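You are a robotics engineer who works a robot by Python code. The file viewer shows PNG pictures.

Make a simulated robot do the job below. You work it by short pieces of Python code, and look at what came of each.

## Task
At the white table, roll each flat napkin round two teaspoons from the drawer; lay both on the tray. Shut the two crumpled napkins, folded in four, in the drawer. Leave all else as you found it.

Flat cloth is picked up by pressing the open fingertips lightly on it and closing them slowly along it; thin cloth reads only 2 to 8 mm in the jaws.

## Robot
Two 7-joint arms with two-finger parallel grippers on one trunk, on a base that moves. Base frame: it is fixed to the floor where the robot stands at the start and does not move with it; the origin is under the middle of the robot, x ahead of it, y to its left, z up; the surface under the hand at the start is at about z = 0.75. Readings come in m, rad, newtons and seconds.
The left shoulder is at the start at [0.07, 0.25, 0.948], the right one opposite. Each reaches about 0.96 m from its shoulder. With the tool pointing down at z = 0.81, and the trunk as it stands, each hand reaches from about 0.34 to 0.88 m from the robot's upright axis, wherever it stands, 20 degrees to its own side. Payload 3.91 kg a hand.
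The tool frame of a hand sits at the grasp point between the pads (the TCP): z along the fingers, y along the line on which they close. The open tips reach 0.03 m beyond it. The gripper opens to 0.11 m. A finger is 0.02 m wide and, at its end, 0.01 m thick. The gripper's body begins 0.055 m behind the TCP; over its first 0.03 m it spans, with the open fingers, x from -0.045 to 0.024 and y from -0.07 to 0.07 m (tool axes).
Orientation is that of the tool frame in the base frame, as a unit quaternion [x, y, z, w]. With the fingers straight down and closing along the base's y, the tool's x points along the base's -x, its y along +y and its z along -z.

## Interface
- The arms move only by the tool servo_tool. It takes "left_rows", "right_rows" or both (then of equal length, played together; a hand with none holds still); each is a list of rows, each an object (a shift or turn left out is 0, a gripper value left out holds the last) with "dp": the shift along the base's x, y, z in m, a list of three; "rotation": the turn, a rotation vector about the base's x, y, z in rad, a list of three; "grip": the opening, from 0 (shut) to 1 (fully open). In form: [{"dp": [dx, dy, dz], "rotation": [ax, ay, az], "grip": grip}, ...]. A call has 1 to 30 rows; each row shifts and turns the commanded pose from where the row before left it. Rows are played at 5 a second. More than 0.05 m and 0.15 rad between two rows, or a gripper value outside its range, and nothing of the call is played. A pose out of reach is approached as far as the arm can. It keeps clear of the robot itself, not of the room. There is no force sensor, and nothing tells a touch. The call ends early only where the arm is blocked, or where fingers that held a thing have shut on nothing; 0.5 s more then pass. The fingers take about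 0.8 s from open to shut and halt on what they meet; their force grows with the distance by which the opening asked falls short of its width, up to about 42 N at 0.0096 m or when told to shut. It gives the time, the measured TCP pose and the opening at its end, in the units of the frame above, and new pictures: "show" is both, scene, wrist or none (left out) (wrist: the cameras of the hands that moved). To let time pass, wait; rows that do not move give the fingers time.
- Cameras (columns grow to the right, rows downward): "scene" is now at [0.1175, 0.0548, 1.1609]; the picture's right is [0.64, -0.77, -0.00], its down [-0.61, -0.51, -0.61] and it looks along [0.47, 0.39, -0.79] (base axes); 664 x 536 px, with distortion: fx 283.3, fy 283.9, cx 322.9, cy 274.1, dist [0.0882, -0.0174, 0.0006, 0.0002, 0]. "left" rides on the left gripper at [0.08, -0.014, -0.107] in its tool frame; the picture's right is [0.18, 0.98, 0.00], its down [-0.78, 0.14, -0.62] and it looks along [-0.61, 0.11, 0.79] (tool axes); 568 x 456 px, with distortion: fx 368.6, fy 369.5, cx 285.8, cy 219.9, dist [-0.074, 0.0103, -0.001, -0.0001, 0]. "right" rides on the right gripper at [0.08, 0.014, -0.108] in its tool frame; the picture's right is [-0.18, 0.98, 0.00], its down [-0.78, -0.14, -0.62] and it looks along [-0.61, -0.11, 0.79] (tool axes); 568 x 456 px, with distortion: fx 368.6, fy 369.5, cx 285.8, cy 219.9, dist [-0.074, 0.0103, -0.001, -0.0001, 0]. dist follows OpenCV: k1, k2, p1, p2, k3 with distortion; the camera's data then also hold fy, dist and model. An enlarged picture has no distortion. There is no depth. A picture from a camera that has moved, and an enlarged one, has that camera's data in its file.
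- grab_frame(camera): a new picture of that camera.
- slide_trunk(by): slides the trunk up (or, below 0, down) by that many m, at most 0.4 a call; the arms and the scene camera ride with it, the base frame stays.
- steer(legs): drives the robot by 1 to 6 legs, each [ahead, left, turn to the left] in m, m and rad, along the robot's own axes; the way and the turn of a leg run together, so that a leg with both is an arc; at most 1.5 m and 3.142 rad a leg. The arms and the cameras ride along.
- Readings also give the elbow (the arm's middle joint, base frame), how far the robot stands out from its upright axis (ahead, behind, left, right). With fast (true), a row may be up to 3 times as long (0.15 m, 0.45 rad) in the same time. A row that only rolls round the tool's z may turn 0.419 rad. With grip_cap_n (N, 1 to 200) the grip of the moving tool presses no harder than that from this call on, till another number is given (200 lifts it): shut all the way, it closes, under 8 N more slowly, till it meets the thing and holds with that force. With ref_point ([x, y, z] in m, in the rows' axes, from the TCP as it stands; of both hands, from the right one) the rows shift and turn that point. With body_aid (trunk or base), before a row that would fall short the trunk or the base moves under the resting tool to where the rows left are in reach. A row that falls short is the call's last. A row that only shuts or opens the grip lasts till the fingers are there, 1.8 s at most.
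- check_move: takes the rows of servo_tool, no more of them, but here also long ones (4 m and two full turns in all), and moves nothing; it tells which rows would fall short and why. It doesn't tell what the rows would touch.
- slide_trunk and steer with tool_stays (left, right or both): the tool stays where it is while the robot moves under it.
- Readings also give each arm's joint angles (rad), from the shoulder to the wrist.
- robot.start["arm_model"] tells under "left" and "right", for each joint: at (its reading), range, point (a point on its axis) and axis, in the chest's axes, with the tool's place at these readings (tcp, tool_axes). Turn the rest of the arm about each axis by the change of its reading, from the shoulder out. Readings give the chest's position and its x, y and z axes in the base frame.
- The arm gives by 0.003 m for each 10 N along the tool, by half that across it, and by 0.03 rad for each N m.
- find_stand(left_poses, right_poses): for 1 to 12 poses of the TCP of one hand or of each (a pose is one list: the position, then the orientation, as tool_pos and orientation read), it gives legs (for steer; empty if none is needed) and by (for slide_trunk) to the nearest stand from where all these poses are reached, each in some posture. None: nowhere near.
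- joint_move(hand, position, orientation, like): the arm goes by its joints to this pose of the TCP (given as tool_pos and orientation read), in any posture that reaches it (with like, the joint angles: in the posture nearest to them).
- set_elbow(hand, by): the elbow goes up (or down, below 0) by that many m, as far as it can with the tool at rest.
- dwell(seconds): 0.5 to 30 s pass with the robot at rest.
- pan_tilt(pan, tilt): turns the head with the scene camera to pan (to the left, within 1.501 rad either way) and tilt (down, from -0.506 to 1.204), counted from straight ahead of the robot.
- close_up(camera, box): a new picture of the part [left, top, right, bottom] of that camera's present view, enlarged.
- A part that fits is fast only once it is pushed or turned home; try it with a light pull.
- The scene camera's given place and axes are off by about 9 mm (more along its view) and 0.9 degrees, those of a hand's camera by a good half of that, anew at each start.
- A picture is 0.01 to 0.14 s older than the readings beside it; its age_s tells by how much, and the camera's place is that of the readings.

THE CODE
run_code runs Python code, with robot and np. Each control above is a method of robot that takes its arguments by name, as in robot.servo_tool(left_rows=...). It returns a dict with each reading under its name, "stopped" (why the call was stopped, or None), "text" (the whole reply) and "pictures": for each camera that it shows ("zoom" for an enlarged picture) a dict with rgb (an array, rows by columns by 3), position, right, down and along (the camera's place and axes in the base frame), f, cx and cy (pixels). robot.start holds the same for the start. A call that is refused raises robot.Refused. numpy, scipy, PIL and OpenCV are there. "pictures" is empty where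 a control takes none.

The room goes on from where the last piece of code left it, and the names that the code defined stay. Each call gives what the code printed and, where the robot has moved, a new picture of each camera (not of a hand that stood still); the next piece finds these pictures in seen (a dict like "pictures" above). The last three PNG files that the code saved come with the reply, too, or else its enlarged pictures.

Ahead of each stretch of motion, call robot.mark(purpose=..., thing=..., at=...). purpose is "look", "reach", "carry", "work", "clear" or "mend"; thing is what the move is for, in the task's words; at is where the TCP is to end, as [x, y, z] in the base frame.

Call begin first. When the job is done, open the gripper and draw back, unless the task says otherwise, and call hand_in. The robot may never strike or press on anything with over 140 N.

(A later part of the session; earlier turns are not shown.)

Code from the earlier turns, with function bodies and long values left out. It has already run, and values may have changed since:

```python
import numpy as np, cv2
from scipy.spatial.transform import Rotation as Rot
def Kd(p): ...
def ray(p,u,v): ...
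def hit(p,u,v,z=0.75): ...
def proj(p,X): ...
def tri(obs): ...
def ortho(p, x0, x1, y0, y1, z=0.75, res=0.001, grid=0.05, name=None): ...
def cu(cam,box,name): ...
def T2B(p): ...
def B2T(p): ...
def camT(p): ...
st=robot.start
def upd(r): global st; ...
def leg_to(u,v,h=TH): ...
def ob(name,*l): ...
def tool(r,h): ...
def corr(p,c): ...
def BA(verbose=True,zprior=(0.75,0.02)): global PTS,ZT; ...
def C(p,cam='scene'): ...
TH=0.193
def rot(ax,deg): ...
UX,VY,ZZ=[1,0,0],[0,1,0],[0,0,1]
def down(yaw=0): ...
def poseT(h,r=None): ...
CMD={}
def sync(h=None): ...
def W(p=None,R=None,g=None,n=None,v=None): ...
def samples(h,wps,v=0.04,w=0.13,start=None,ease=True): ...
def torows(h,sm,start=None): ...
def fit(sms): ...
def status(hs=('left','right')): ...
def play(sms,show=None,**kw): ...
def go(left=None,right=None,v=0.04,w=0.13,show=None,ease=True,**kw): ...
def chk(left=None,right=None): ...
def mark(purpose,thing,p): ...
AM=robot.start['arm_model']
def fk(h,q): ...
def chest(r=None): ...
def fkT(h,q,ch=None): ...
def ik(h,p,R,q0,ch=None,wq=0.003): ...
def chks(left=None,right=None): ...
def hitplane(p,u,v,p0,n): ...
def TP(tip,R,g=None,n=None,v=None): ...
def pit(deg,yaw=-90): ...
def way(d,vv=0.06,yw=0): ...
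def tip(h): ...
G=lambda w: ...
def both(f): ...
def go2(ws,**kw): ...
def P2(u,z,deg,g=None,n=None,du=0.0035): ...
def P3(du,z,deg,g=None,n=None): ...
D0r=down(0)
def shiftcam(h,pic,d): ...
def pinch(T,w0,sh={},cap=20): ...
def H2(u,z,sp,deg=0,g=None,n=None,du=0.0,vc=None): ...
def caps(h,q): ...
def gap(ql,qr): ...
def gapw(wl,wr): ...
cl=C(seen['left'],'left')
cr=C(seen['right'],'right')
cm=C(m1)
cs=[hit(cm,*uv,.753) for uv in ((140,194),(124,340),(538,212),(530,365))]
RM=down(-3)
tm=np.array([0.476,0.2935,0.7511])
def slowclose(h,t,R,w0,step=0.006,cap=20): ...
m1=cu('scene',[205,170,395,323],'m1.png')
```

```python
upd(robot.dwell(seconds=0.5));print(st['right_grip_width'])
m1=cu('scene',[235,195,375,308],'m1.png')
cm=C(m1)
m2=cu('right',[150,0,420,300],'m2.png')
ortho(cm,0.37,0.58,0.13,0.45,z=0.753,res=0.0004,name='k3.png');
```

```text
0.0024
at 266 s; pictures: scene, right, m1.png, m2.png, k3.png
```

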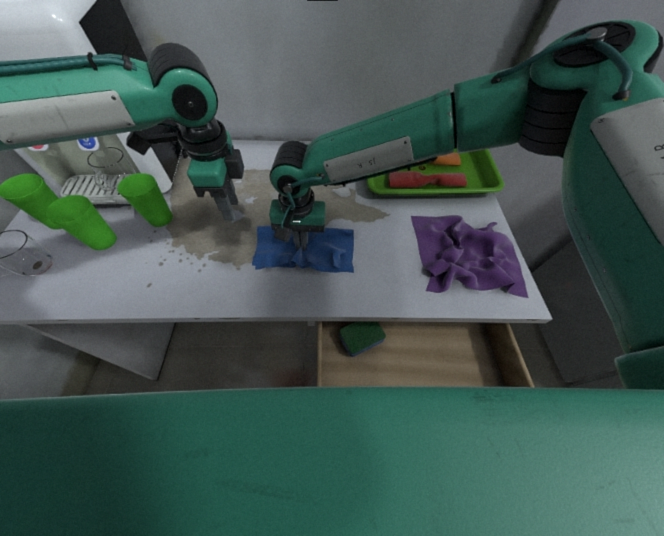

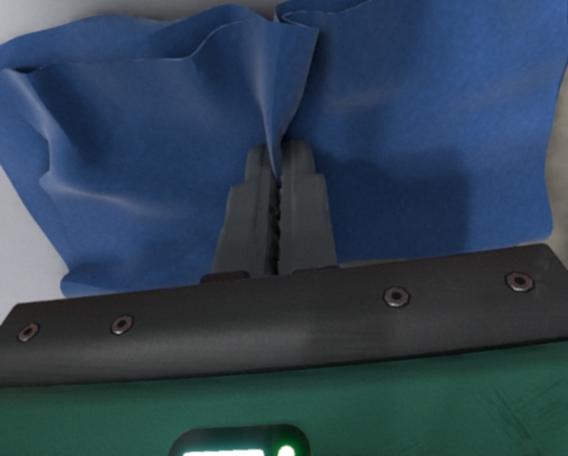

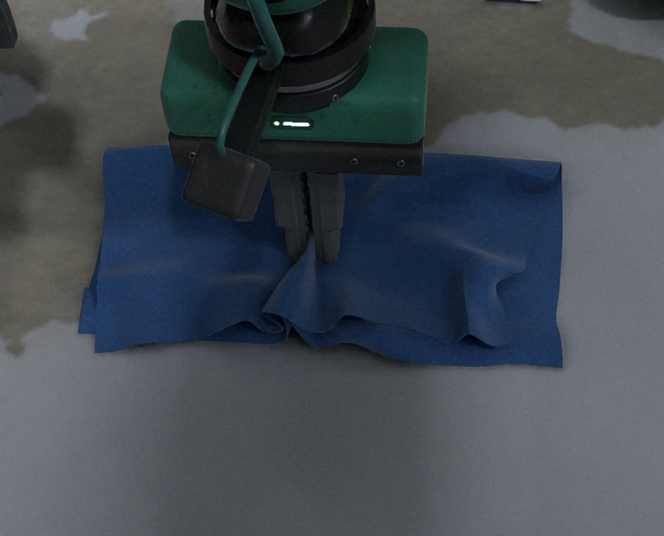

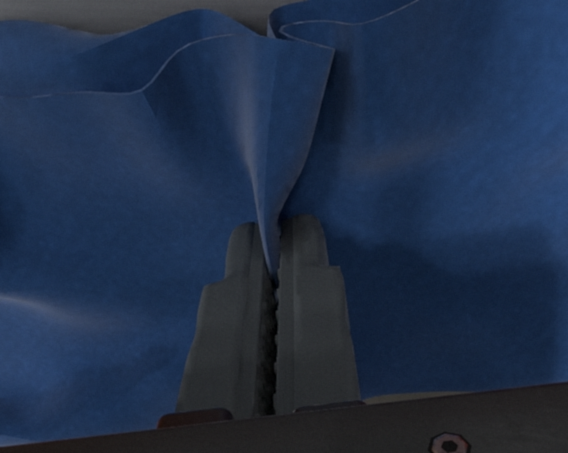

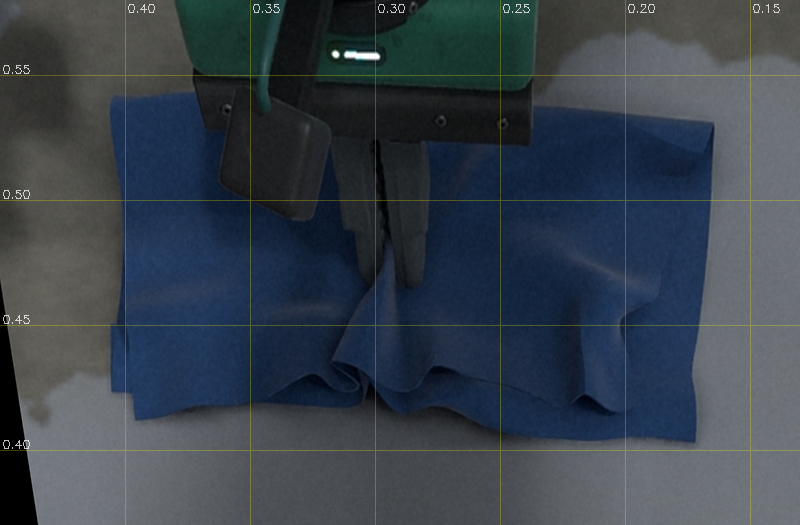

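```python
go(right=[TP([0.476,0.2935,0.78],RM,n=4)])
m1=cu('scene',[235,195,375,308],'m1.png')
m3=cu('left',[150,30,400,300],'m3.png')
```

```text
right p [0.4753 0.2944 0.8092] err [-0.0007  0.0009 -0.0008] rerr 0.005 w 0.0025 q [1.698, 0.145, -1.983, 1.602, -1.447, 1.173, -1.674] elb [ 0.4  -0.04  1.14]
at 268 s; pictures: scene, right, m1.png, m3.png
```

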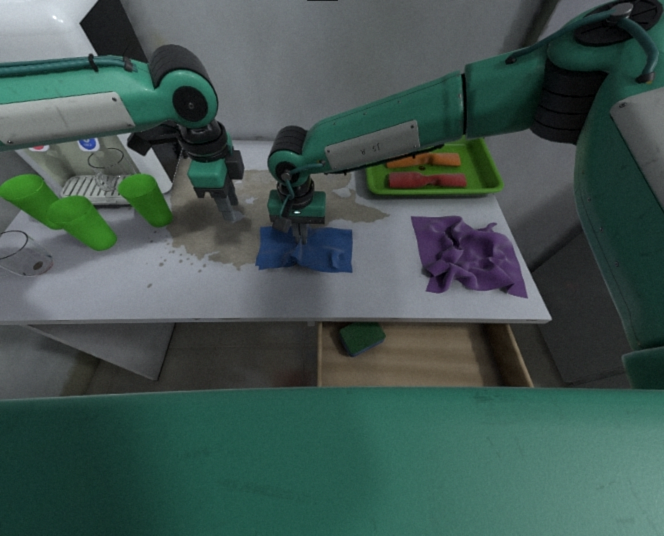

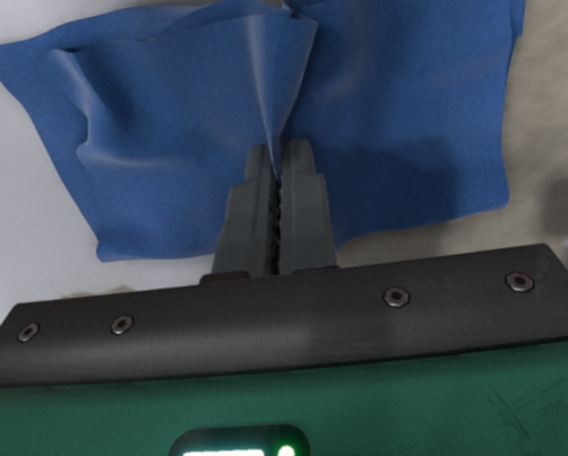

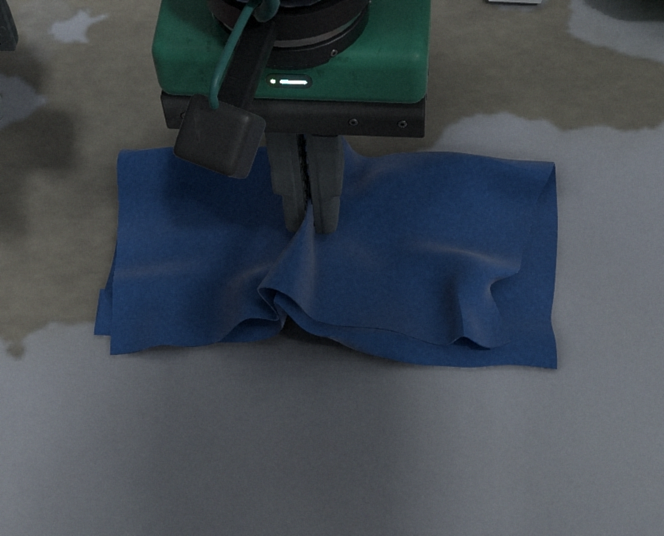

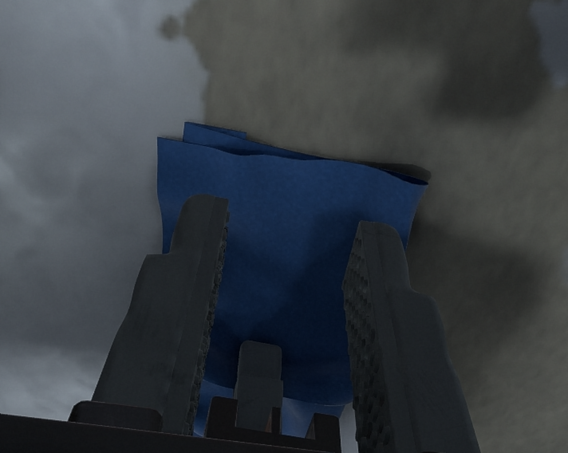

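```python
go(right=[TP([0.476,0.2935,0.83],RM,n=4),TP([0.476,0.2935,0.895],RM,n=5)])
m1=cu('scene',[225,160,385,289],'m1.png')
m3=cu('left',[120,100,460,373],'m3.png')
```

```text
right p [0.4755 0.2938 0.925 ] err [-0.0005  0.0003  0.    ] rerr 0.003 w 0.0025 q [1.855, 0.183, -1.866, 1.634, -1.3, 1.319, -1.705] elb [ 0.39 -0.06  1.2 ]
at 270 s; pictures: scene, right, m1.png, m3.png
```

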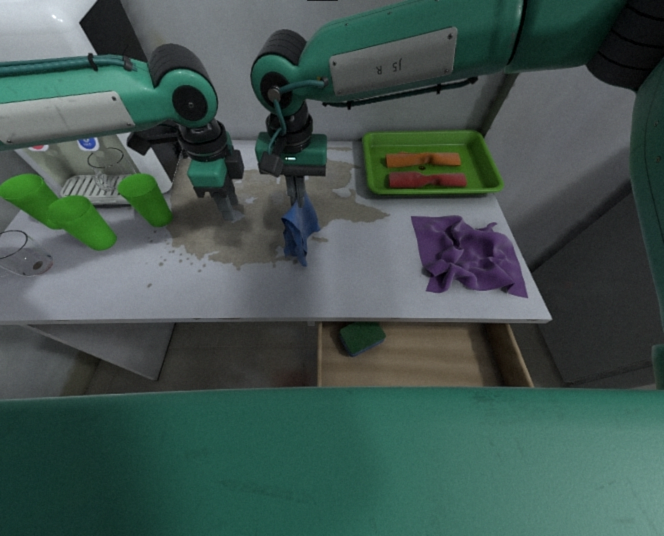

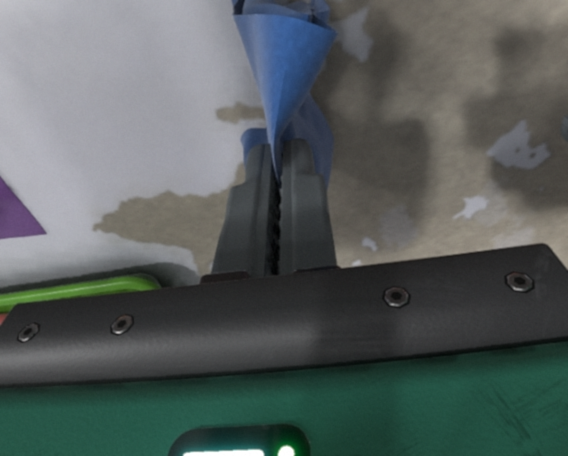

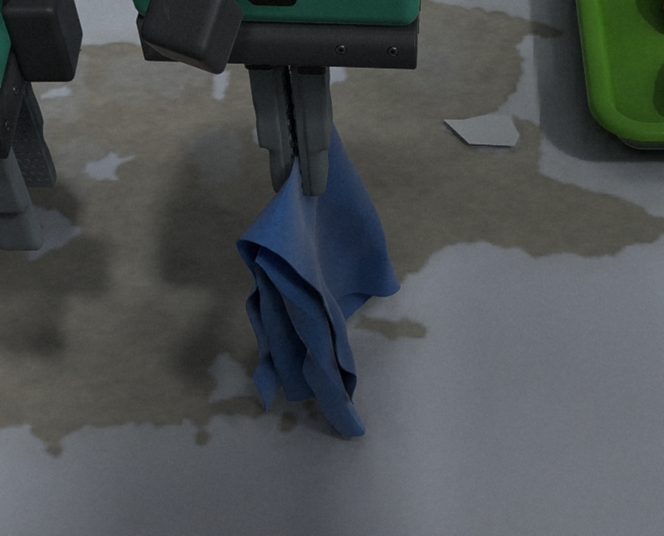

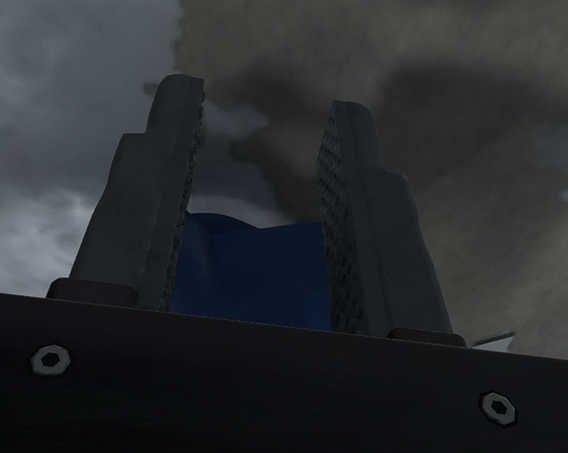

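```python
def TL(deg,R=None): return rot(UX,deg)@(RM if R is None else R)   # deg>0: fingers point to +v, body leans to -v
mark('work','crumpled napkin',[0.476,0.17,0.785])
go(right=[TP([0.476,0.30,0.872],TL(5),n=2),TP([0.476,0.245,0.82],TL(25),n=5),TP([0.476,0.19,0.775],TL(40),n=5),TP([0.476,0.175,0.764],TL(44),n=2)])
m1=cu('scene',[235,170,395,299],'m1.png')
```

```text
right p [0.4751 0.1551 0.7852] err [-0.0009  0.0009 -0.0004] rerr 0.005 w 0.0025 q [1.347, 0.81, -1.74, 1.833, -1.257, 0.667, -2.339] elb [ 0.29 -0.28  1.03]
at 274 s; pictures: scene, right, m1.png
```

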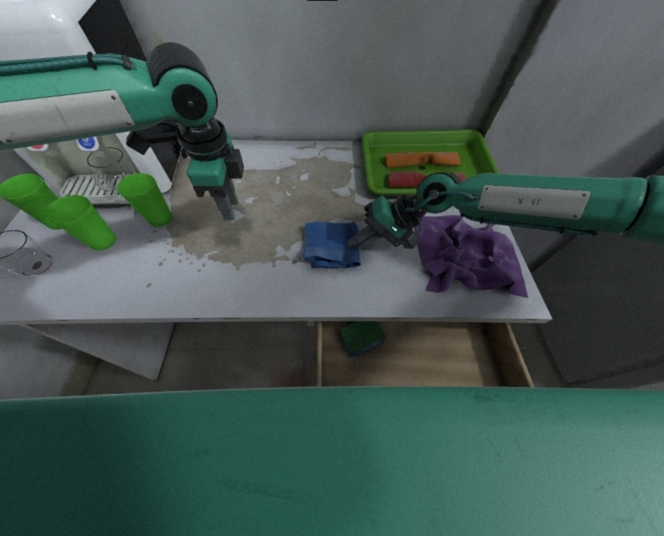

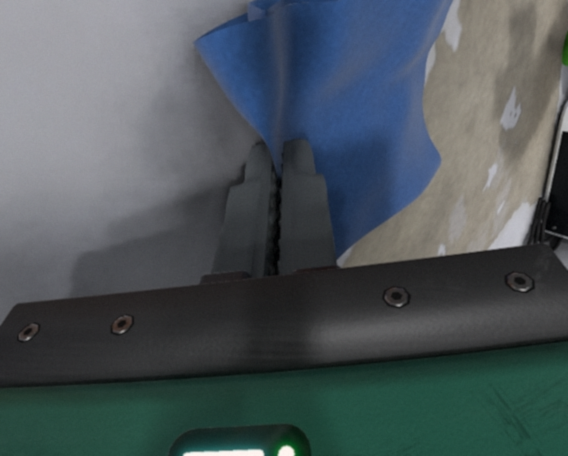

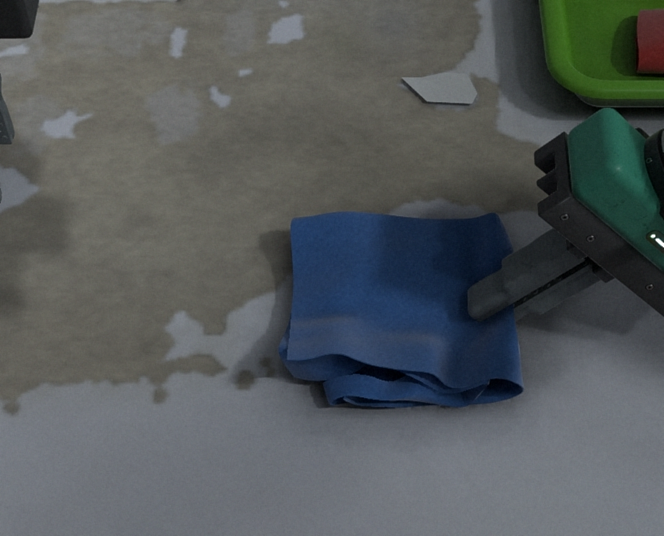

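```python
m1=cu('scene',[292,210,372,275],'m1.png')
ortho(C(m1),0.38,0.58,0.12,0.33,z=0.756,res=0.0003,name='k3.png');
m3=cu('left',[180,150,400,327],'m3.png')
```

```text
at 274 s; pictures: m1.png, k3.png, m3.png
```

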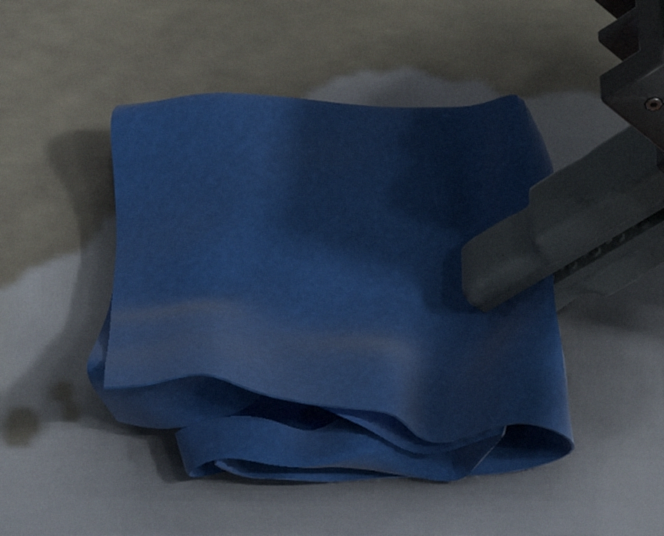

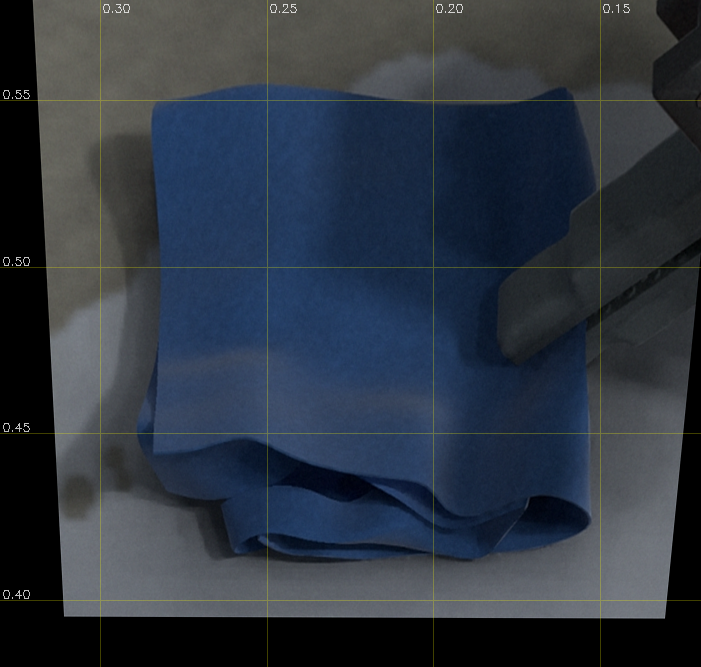

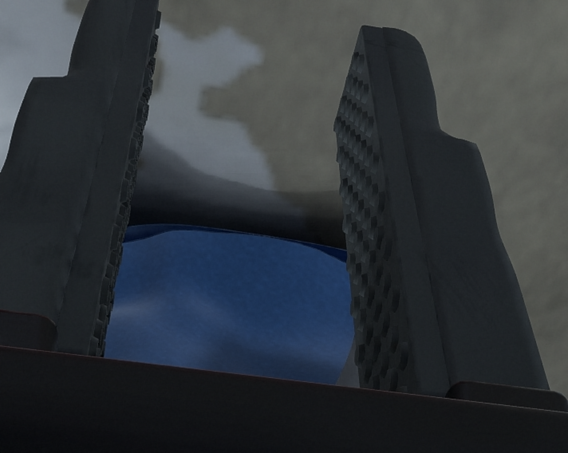

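```python
RY=down(72)
print(chks(right=[TP([0.47,0.22,0.83],TL(20)),TP([0.44,0.25,0.93],down(10)),TP([0.42,0.26,0.99],RY)]))
mark('mend','crumpled napkin',[0.42,0.26,1.02])
go(right=[TP([0.473,0.22,0.83],TL(22),n=4),TP([0.44,0.25,0.94],down(8),n=5),TP([0.42,0.26,0.99],RY,n=9)],
   left=[TP([0.46,0.46,0.93],down(-95),G(0.06),n=9),TP([0.46,0.47,0.93],rot(ZZ,-18)@rot(UX,-35)@down(-90),G(0.09),n=9)])
m1=cu('scene',[200,100,420,278],'m1.png')
```

```text
every row is in reach
left p [0.4654 0.486  0.9548] err [ 0.     -0.0004  0.0002] rerr 0.002 w 0.09 q [1.475, 1.035, -1.403, 1.815, 2.091, -1.396, -1.14] elb [0.22 0.83 1.08]
right p [0.42   0.2606 1.0198] err [-0.      0.0006 -0.0002] rerr 0.007 w 0.0025 q [1.909, 0.311, -1.648, 1.819, -1.255, 1.527, -2.901] elb [ 0.37 -0.11  1.22]
at 279 s; pictures: scene, right, left, m1.png
```

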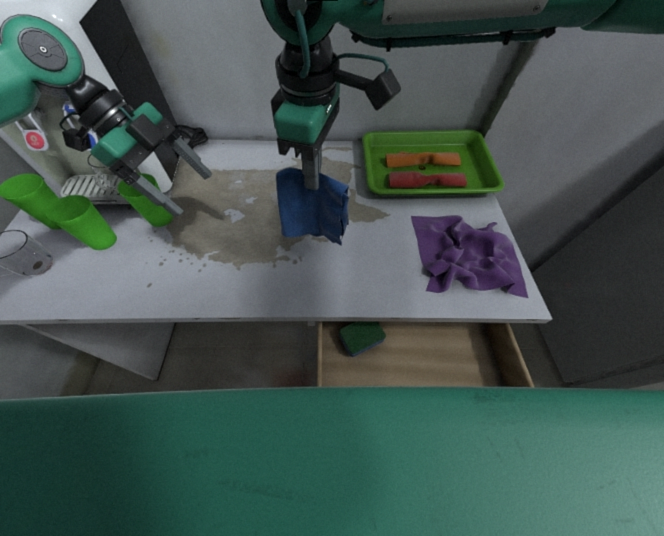

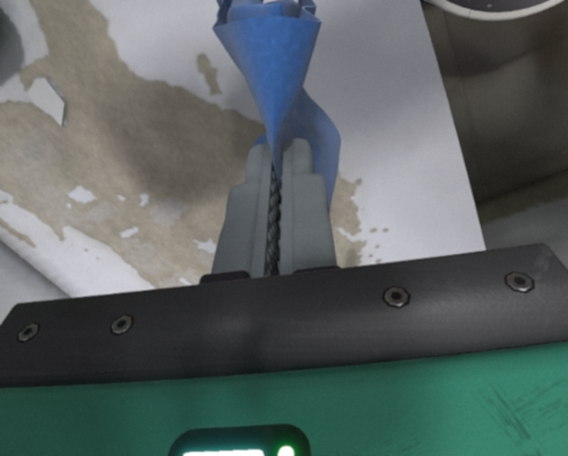

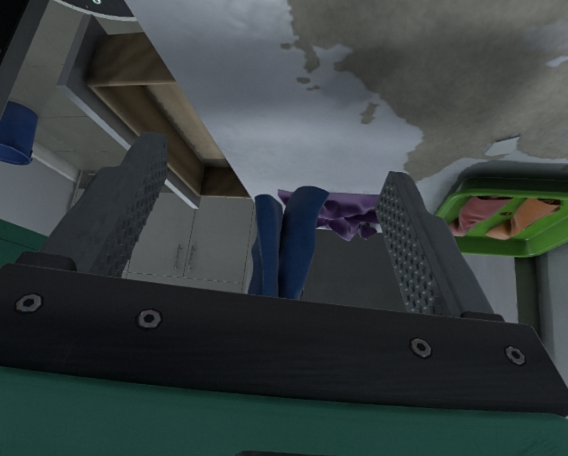

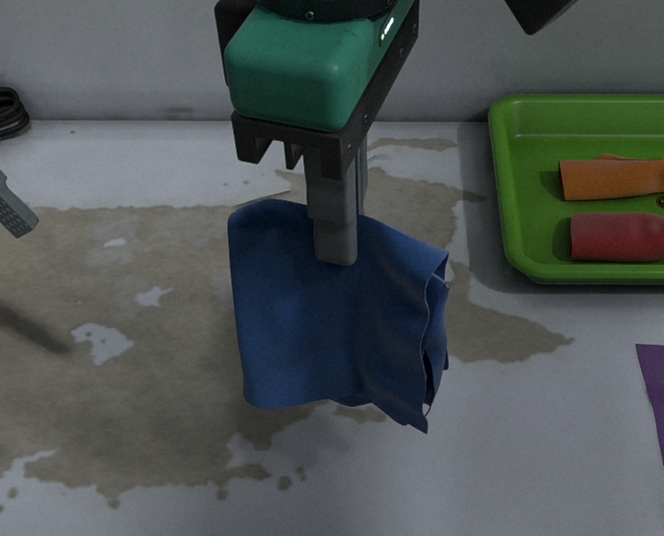

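```python
cl=C(seen['left'],'left');cm=C(m1)
print('bottom near',tri([(cl,262,196),(cm,247,403)]))
o,r_=ray(cl,312,189);print('bottom far',[o+r_*(v-o[1])/r_[1] for v in (0.30,0.315,0.33)])
for uv in ((230,215),(235,300),(275,198),(447,252),(427,432),(330,400)):
    print(uv,[hitplane(cm,*uv,np.array([0.42+d,0.26,0]),np.array([0.951,-0.309,0])) for d in (0,-0.02)])
m3=cu('left',[200,160,380,304],'m3.png')
```

```text
bottom near (array([0.4097, 0.3188, 0.8795]), [0.0023, 0.0023])
bottom far [array([0.4519, 0.3   , 0.8647]), array([0.4539, 0.315 , 0.871 ]), array([0.4559, 0.33  , 0.8773])]
(230, 215) [array([0.4387, 0.3175, 0.9957]), array([0.4174, 0.3136, 1.0128])]
(235, 300) [array([0.4404, 0.3228, 0.9337]), array([0.419 , 0.3186, 0.9542])]
(275, 198) [array([0.4304, 0.2919, 1.0128]), array([0.4096, 0.2894, 1.029 ])]
(447, 252) [array([0.4022, 0.2054, 1.0028]), array([0.383 , 0.2078, 1.0195])]
(427, 432) [array([0.4025, 0.2061, 0.8558]), array([0.3833, 0.2085, 0.8807])]
(330, 400) [array([0.4228, 0.2687, 0.8633]), array([0.4025, 0.2676, 0.8879])]
at 280 s; pictures: m3.png
```

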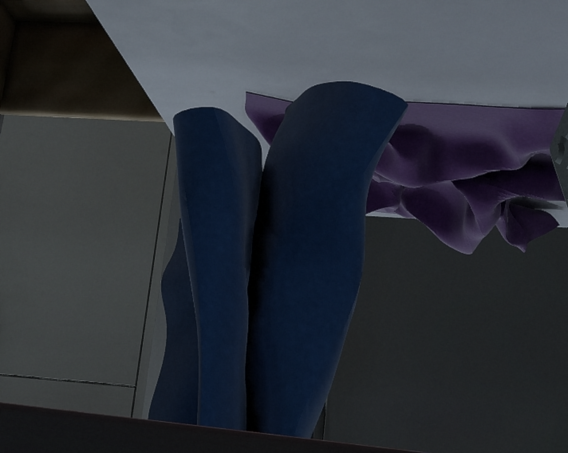

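```python
def side(p,yw=-12): return rot(ZZ,yw)@rot(UX,-(90-p))@down(-90)
tq=np.array([0.424,0.282,0.938])
for p in (10,18,25):
    R_=side(p)
    print(p,R_[:,2],chks(left=[TP(tq-0.07*R_[:,2],R_),TP(tq,R_)]))
    ql,e=ik('left',tq-0.03*R_[:,2],R_,np.array(st['left_joint angles']));print(ql.round(2),gap(ql,st['right_joint angles']))
```

```text
10 [-0.2048 -0.9633 -0.1736] every row is in reach
[ 1.02  0.85 -1.18  1.89  2.49 -0.86 -1.32] (np.float64(0.036), 5, 5)
18 [-0.1977 -0.9303 -0.309 ] every row is in reach
[ 1.13  0.86 -1.26  1.91  2.38 -0.87 -1.19] (np.float64(0.035), 5, 5)
25 [-0.1884 -0.8865 -0.4226] every row is in reach
[ 1.23  0.85 -1.31  1.93  2.28 -0.88 -1.06] (np.float64(0.034), 5, 5)
at 280 s; pictures: scene
```

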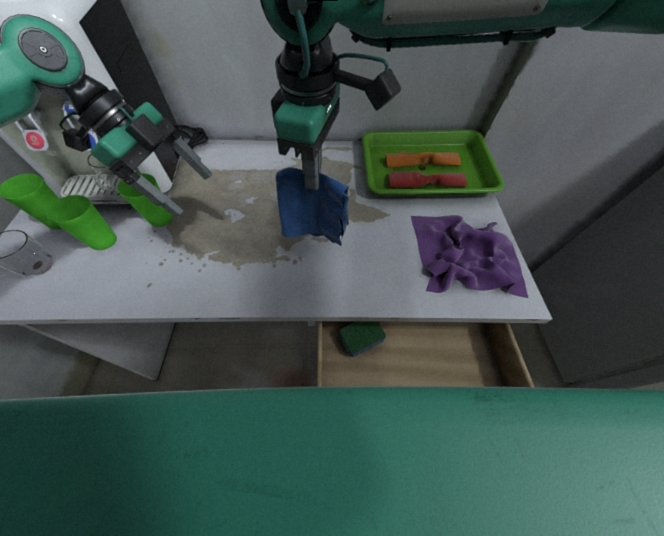

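```python
RS=side(10)
mark('reach','crumpled napkin',tq-0.03*RS[:,2])
go(left=[TP(tq-0.075*RS[:,2],RS,G(0.085),n=7),TP(tq,RS,n=4)])
m1=cu('scene',[200,100,420,278],'m1.png')
```

```text
left p [0.4302 0.3101 0.9436] err [ 0.     -0.0007  0.0004] rerr 0.006 w 0.084 q [0.997, 0.841, -1.15, 1.895, 2.475, -0.869, -1.306] elb [0.24 0.78 0.95]
at 282 s; pictures: scene, left, m1.png
```

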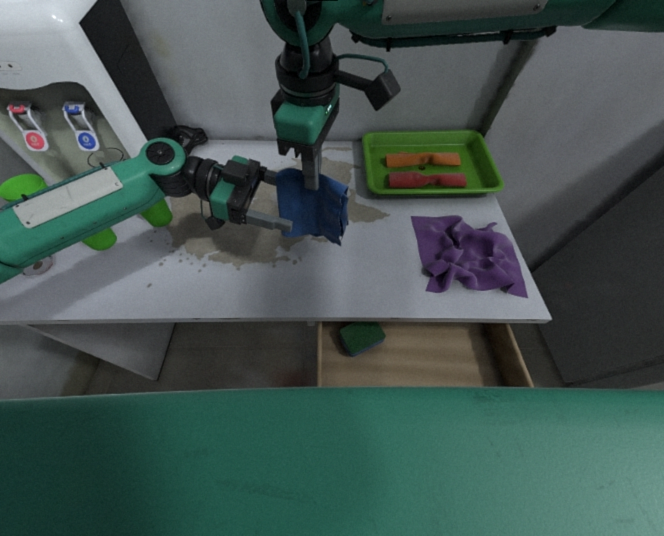

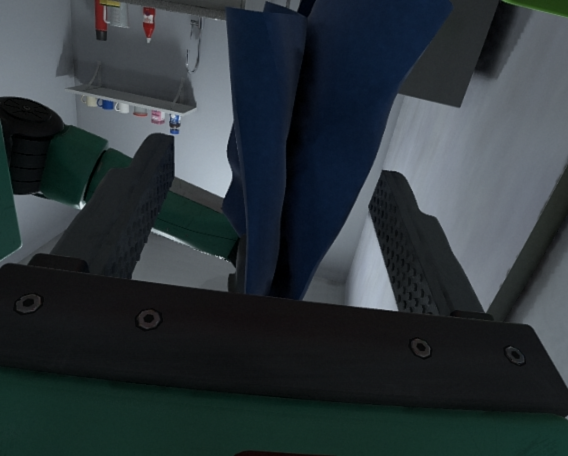

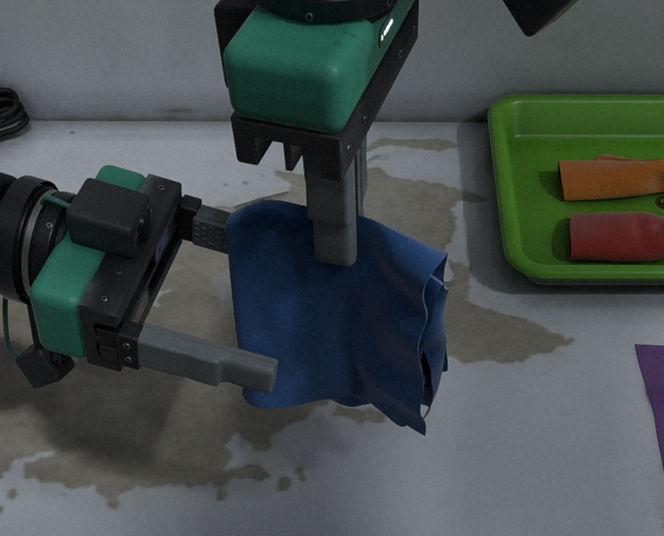

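```python
t2=tq+0.006*RS[:,2]
go(left=[TP(tq+0.003*RS[:,2],RS,G(0.05),n=3),TP(t2,RS,G(0.014),n=4),W(g=0.0,n=1)],grip_cap_n=20,ease=False)
m1=cu('scene',[230,130,390,259],'m1.png')
```

```text
left p [0.4286 0.3047 0.9429] err [-0.0003 -0.0004  0.0007] rerr 0.005 w 0.0027 q [1.011, 0.836, -1.171, 1.901, 2.47, -0.853, -1.304] elb [0.24 0.78 0.96]
at 288 s; pictures: scene, left, m1.png
```

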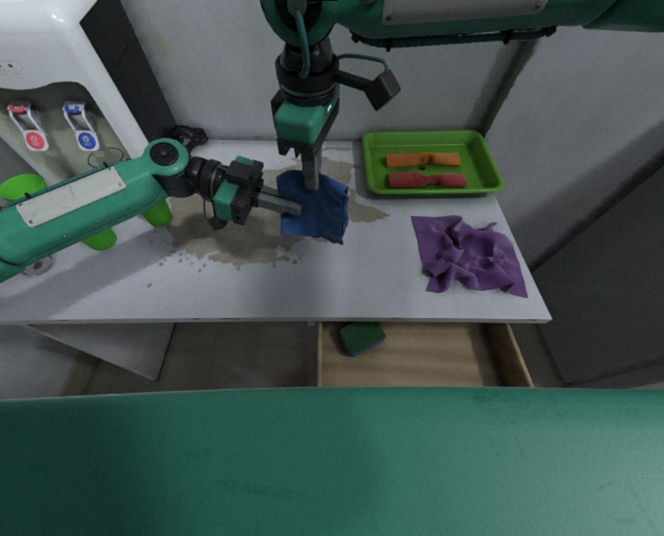

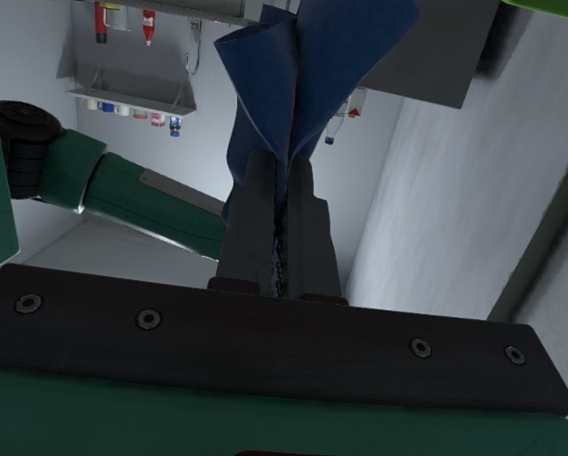

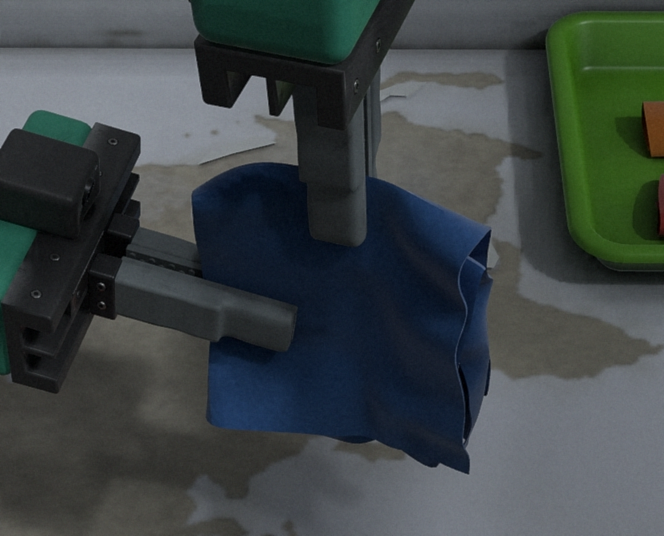

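```python
status()
import inspect
from PIL import Image
for c in ['scene','left','right']:
    r=robot.grab_frame(camera=c)
    Image.fromarray(r['pictures'][c]['rgb']).save(f'/tmp/{c}_now.png')
```

```text
left p [0.4286 0.3047 0.9429] err [-0.0003 -0.0004  0.0007] rerr 0.005 w 0.0027 q [1.011, 0.836, -1.171, 1.901, 2.47, -0.853, -1.304] elb [0.24 0.78 0.96]
right p [0.42   0.2605 1.0198] err [-0.      0.0005 -0.0002] rerr 0.007 w 0.0025 q [1.913, 0.311, -1.655, 1.819, -1.251, 1.522, -2.902] elb [ 0.37 -0.11  1.23]
at 288 s; pictures: scene_now.png, left_now.png, right_now.png
```

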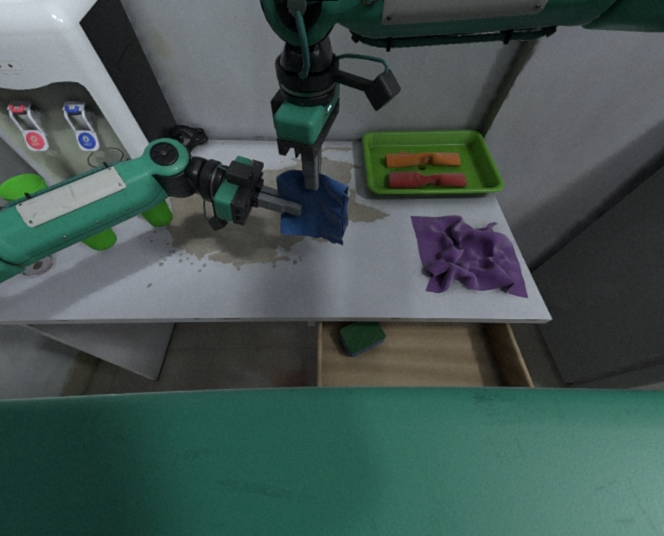

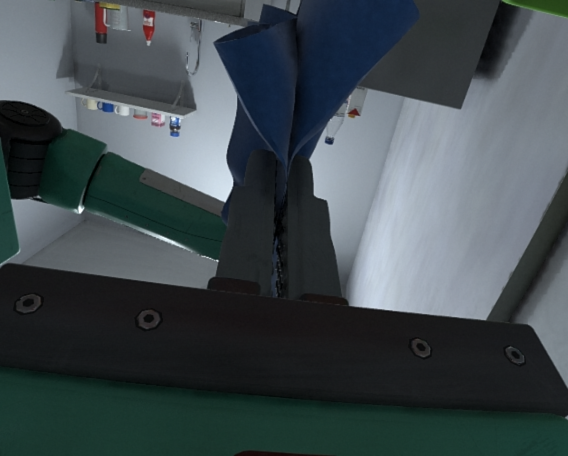

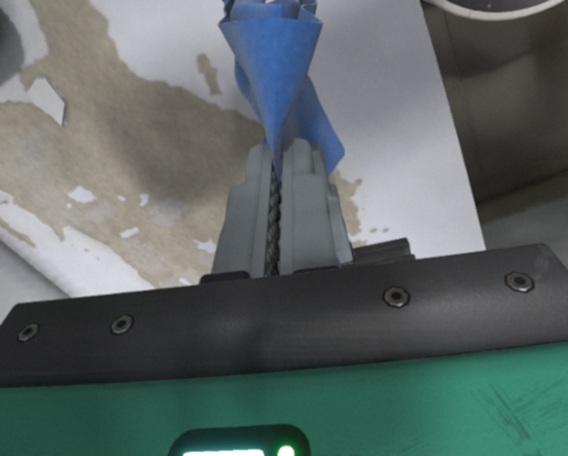

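```python
r=robot.grab_frame(camera='scene');Cs=C(r['pictures']['scene'])
for px in [(535,270),(570,385),(664,365),(664,165),(535,385),(512,322),(322,322),(322,385)]:
    print(px,[hit(Cs,*px,z).round(2).tolist() for z in (0,0.71)])
p=cu('scene',(300,290,560,400),'/tmp/a.png');Cz=C(p)
ortho(Cz,0.15,0.45,-0.25,0.3,0.66,0.0007,name='/tmp/b.png')
def RLs(yaw,p): # closing axis horizontal; p = angle of the fingers below the horizontal, pointing to the -x(tool) side
    return rot(ZZ,yaw+90)@rot(UX,-(90-p))@down(-90)
print(np.abs(RLs(-102,10)-RS).max(), np.abs(RLs(0,100)-pit(10,0)).max())
tl=tip('left');print(tl)
L=[TP(tl+[0,0,0.0],RS,n=1),TP([0.42,0.275,0.945],RLs(-100,40)),TP([0.41,0.27,0.955],RLs(-85,70)),TP([0.39,0.265,0.96],RLs(-55,95)),TP([0.36,0.26,0.95],RLs(0,100))]
print(chks(left=L))
Rr=[TP([0.42,0.25,1.03],down(68),G(0.03)),TP([0.45,0.12,1.06],down(40)),TP([0.52,-0.02,1.03],down(0))]
print(chks(right=Rr))
print(chks(left=L,right=Rr))
```

```text
(535, 270) [[0.89, -0.88, 0.0], [0.44, -0.27, 0.71]]
(570, 385) [[0.32, -0.79, 0.0], [0.18, -0.22, 0.71]]
(664, 365) [[0.41, -1.21, 0.0], [0.22, -0.41, 0.71]]
(664, 165) [[1.69, -1.97, 0.0], [0.8, -0.76, 0.71]]
(535, 385) [[0.32, -0.65, 0.0], [0.18, -0.16, 0.71]]
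(512, 322) [[0.6, -0.66, -0.0], [0.3, -0.17, 0.71]]
(322, 322) [[0.59, 0.24, 0.0], [0.3, 0.24, 0.71]]
(322, 385) [[0.31, 0.24, 0.0], [0.17, 0.24, 0.71]]
0.0 3.855764100600519e-17
[0.4224 0.2759 0.9376]
left hand would fall short: row 4, 5 (row 4: the arm would meet the other arm; short by 0.027 m and 0.716 rad; the last pose is in reach with the trunk moved by -0.25 m; with body_aid the robot looks for a place from which the row
every row is in reach
every row is in reach
at 288 s; pictures: scene, a.png, b.png
```

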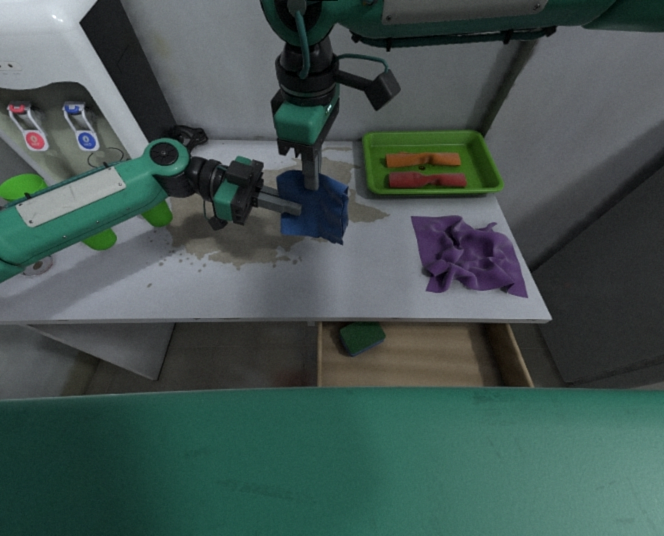

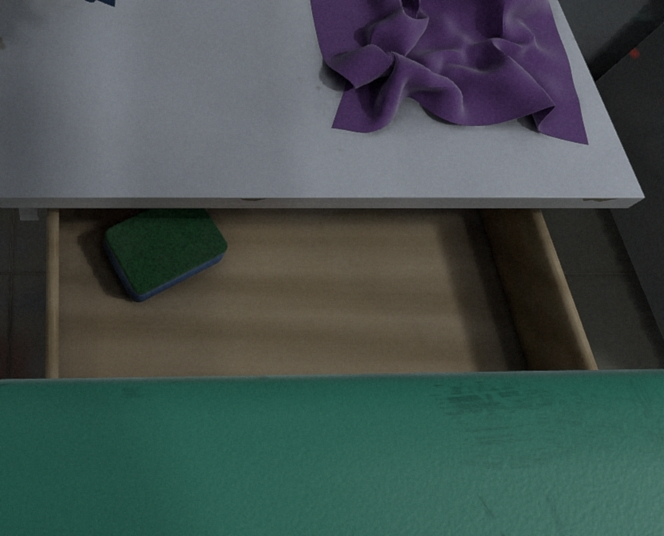

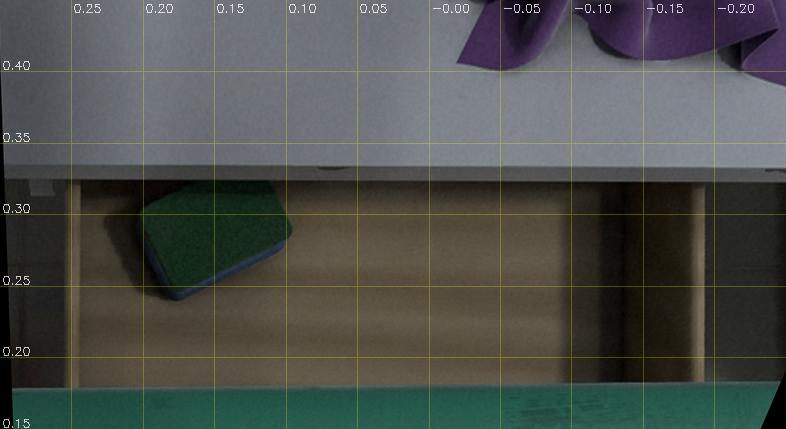

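```python
tr=tip('right');tl=tip('left')
mark('clear','blue napkin',[0.52,-0.02,1.06])
go(right=[TP(tr+[0,0,0.002],RY,G(0.03),n=1),TP(tr+[0,0,0.008],RY,G(0.03),n=1)])
mark('carry','blue napkin',[0.36,0.26,0.98])
Rr=[TP([0.42,0.245,1.04],down(66),G(0.03),n=2),TP([0.45,0.12,1.06],down(40),n=4),TP([0.52,-0.02,1.03],down(0),G(0.04),n=6)]
L=[TP(tl+[0,0,0.001],RLs(-102,14),n=2),TP([0.42,0.275,0.945],RLs(-100,40),n=4),TP([0.41,0.27,0.955],RLs(-85,70),n=5),TP([0.39,0.265,0.96],RLs(-55,95),n=5),TP([0.36,0.26,0.95],RLs(0,100),n=7)]
r=go(left=L,right=Rr)
```

```text
right p [0.4197 0.26   1.0282] err [-0.0003 -0.0002  0.0004] rerr 0.003 w 0.0304 q [1.92, 0.316, -1.641, 1.815, -1.241, 1.529, -2.906] elb [ 0.37 -0.11  1.23]
left p [0.3651 0.2593 0.9795] err [-0.0001 -0.0007 -0.    ] rerr 0.002 w 0.0027 q [2.011, 0.354, -1.852, 1.953, 2.094, -1.335, 1.442] elb [0.34 0.62 1.25]
right p [ 0.5189 -0.0198  1.0592] err [-0.0011  0.0002 -0.0008] rerr 0.005 w 0.0405 q [2.046, 0.827, -1.822, 1.71, -1.244, 1.635, -2.283] elb [ 0.26 -0.29  1.22]
at 295 s; pictures: scene, right, left
```

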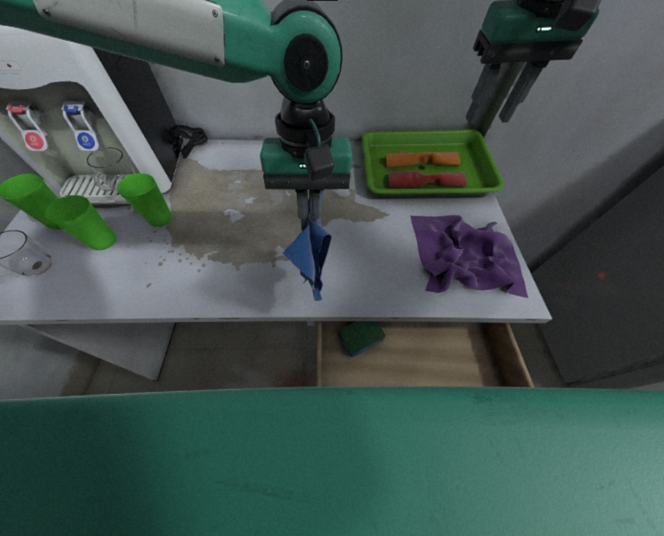

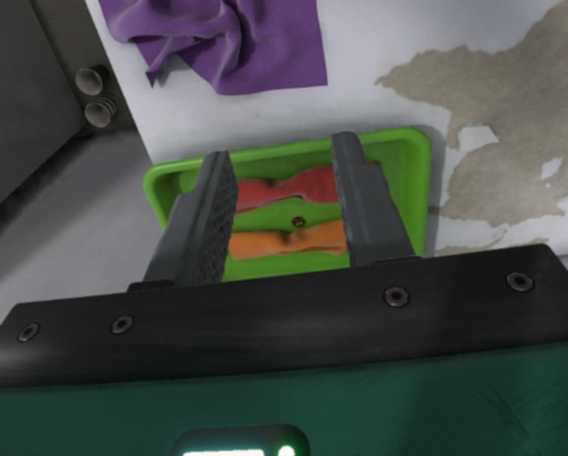

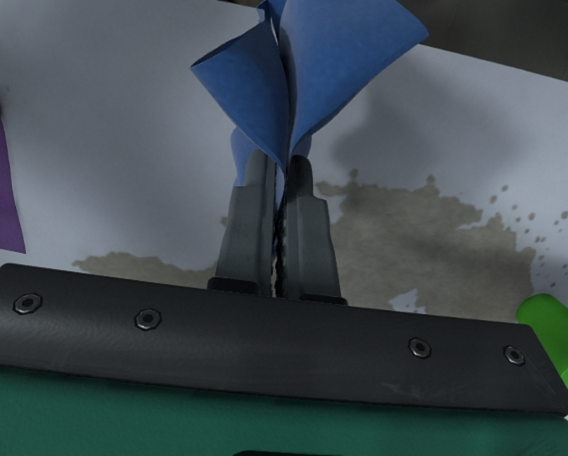

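```python
p=cu('scene',(255,195,365,315),'/tmp/a.png');Cz=C(p)
p2=cu('left',(160,0,460,240),'/tmp/b.png');Cl=C(p2,'left')
print(tip('left'))
```

```text
[0.3599 0.2593 0.95  ]
at 295 s; pictures: a.png, b.png
```

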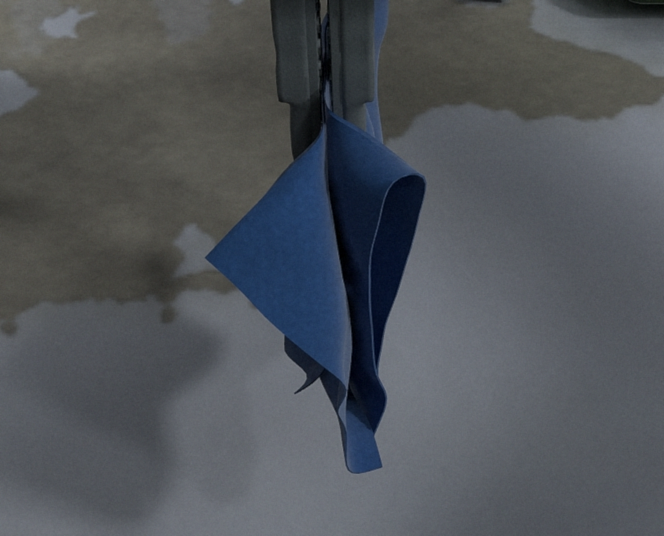

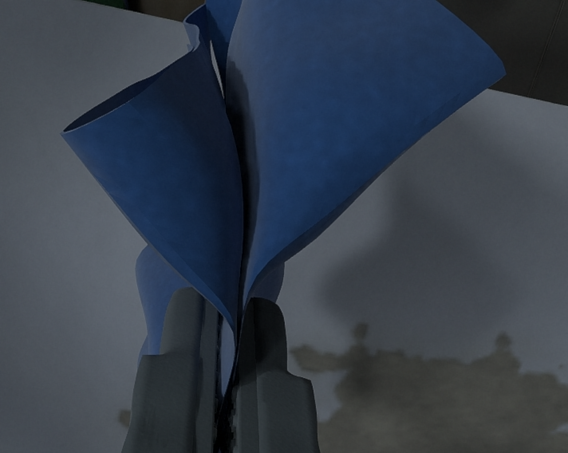

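```python
print('ear+v',tri([(Cz,206,257),(Cl,505,72)]))
print('ear-v',tri([(Cz,424,180),(Cl,62,132)]))
for px in [(381,466),(348,470),(296,393),(285,340)]:
    o,d=ray(Cz,*px)
    print(px,[ (o+d*(z-o[2])/d[2]).round(3).tolist() for z in (0.84,0.86,0.88)])
Cr=C(seen['right'],'right')
def Tpose(t,R):
    p=T2B(np.array(t)-0.03*R[:,2]);Rb=rot(ZZ,np.degrees(TH))@R
    return list(map(float,p))+Rot.from_matrix(Rb).as_quat().tolist()
R0=pit(8,0)
ps=[Tpose([0.21,-0.13,0.76],R0),Tpose([0.21,-0.04,0.64],TL(-25,R0)),Tpose([0.21,0.1,0.64],TL(20,R0))]
print(robot.find_stand(left_poses=ps)['text'][:300])
c,Rc=chest();print(c,Rc.round(3))
for ru,rv,dz in [(-0.2,0.03,0),(-0.2,0.03,-0.1),(-0.2,-0.03,-0.1),(-0.24,0.0,-0.1),(-0.17,0.0,-0.1),(-0.17,0.0,-0.2)]:
    ch=(np.array([ru,rv,c[2]+dz]),Rc);q=np.array(st['left_joint angles']);print(ru,rv,dz)
    for t,R in [([0.21,-0.13,0.76],R0),([0.21,-0.04,0.64],TL(-25,R0)),([0.21,0.1,0.64],TL(20,R0))]:
        q,e=ik('left',np.array(t)-0.03*R[:,2],R,q,ch);print('  ',q.round(2),round(e,4),fkT('left',q,ch)[2][3].round(2))
print(np.round(AM['left']['range'],2))
```

```text
ear+v (array([0.2996, 0.2988, 0.97  ]), [0.002, 0.002])
ear-v (array([0.319 , 0.2299, 0.9863]), [0.0015, 0.0015])
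(381, 466) [[0.292, 0.245, 0.84], [0.282, 0.245, 0.86], [0.271, 0.245, 0.88]]
(348, 470) [[0.29, 0.258, 0.84], [0.28, 0.258, 0.86], [0.27, 0.257, 0.88]]
(296, 393) [[0.326, 0.28, 0.84], [0.314, 0.279, 0.86], [0.302, 0.277, 0.88]]
(285, 340) [[0.352, 0.286, 0.84], [0.339, 0.284, 0.86], [0.326, 0.282, 0.88]]
legs: [[0.0, -0.15, 0.0]]
by: 0.0
[-0.0654  0.2424  1.0966] [[ 1.    -0.008  0.004]
 [ 0.008  1.    -0.001]
 [-0.004  0.001  1.   ]]
-0.2 0.03 0
   [ 1.7  -0.15 -2.01  1.59  1.86 -1.1   1.6 ] 0.0 [0.26 0.2  1.14]
   [ 1.44  0.25 -2.15  1.8   1.45 -0.58  1.5 ] 0.0 [0.25 0.36 1.04]
   [ 1.62  0.06 -2.34  1.77  1.66 -1.14  1.64] 0.0 [0.27 0.29 1.1 ]
-0.2 0.03 -0.1
   [ 1.86 -0.11 -1.89  1.64  2.   -1.2   1.59] 0.0 [0.25 0.22 1.1 ]
   [ 1.6   0.3  -2.05  1.94  1.58 -0.69  1.53] 0.0 [0.25 0.39 1.  ]
   [ 1.8   0.12 -2.24  1.91  1.78 -1.23  1.62] 0.0 [0.26 0.32 1.08]
-0.2 -0.03 -0.1
   [ 1.88  0.03 -1.91  1.79  1.97 -1.18  1.59] 0.0 [0.25 0.22 1.11]
   [ 1.61  0.46 -2.07  2.03  1.58 -0.69  1.44] 0.0 [0.23 0.38 1.  ]
   [ 1.82  0.26 -2.29  2.    1.71 -1.22  1.59] 0.0 [0.25 0.31 1.08]
-0.24 0.0 -0.1
   [ 1.84 -0.04 -1.91  1.61  2.   -1.23  1.49] 0.0 [0.21 0.22 1.1 ]
   [ 1.58  0.38 -2.02  1.88  1.69 -0.73  1.33] 0.0 [0.2  0.39 0.99]
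   [ 1.8   0.2  -2.26  1.85  1.77 -1.25  1.5 ] 0.0 [0.21 0.32 1.07]
-0.17 0.0 -0.1
   [ 1.89 -0.05 -1.9   1.79  1.97 -1.16  1.67] 0.0 [0.28 0.21 1.11]
   [ 1.6   0.38 -2.07  2.07  1.47 -0.68  1.62] 0.0001 [0.27 0.38 1.  ]
   [ 1.8   0.19 -2.25  2.04  1.72 -1.22  1.7 ] 0.0 [0.28 0.31 1.08]
-0.17 0.0 -0.2
   [ 2.03 -0.01 -1.77  1.77  2.14 -1.29  1.62] 0.0 [0.26 0.23 1.07]
   [ 1.76  0.43 -1.94  2.15  1.69 -0.79  1.58] 0.0001 [0.26 0.4  0.96]
   [ 1.98  0.26 -2.13  2.11  1.9  -1.33  1.64] 0.0 [0.26 0.34 1.04]
[[-1.15  2.97]
 [-0.4   2.57]
 [-2.57  2.57]
 [ 0.03  2.51]
 [-2.86  2.86]
 [-2.01  2.01]
 [-3.    3.  ]]
at 295 s; pictures: scene
```

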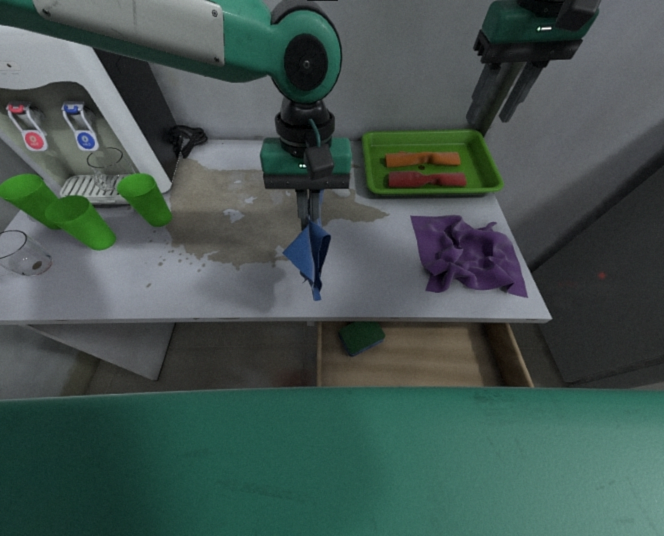

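```python
mark('carry','blue napkin',[0.26,0.0,0.98])
upd(robot.steer(legs=[leg_to(-0.17,-0.02)]));sync();status();print(B2T([*st['robot x, y, heading'][:2],0]),st['robot x, y, heading'][2],st['stands out'])
CMD['left']=(CMD['left'][0],CMD['left'][1],0.0)
p=cu('scene',(190,170,490,412),'/tmp/a.png');Cz=C(p)
ortho(Cz,0.08,0.35,-0.25,0.3,0.728,0.0007,name='/tmp/b.png')
print(CMD['left'][2],CMD['right'][2],tip('left'))
```

```text
left p [ 0.2607 -0.0042  0.98  ] err [0. 0. 0.] rerr 0.000 w 0.0027 q [2.011, 0.354, -1.852, 1.953, 2.094, -1.337, 1.442] elb [0.24 0.35 1.25]
right p [ 0.4158 -0.283   1.0596] err [0. 0. 0.] rerr 0.000 w 0.0405 q [2.046, 0.827, -1.82, 1.709, -1.244, 1.635, -2.283] elb [ 0.16 -0.55  1.22]
[-0.1741 -0.0244  0.    ] 0.204 [0.64, 0.29, 0.44, 0.61]
0.0 0.36363636363636365 [ 0.2555 -0.0041  0.9505]
at 297 s; pictures: scene, right, left, a.png, b.png
```

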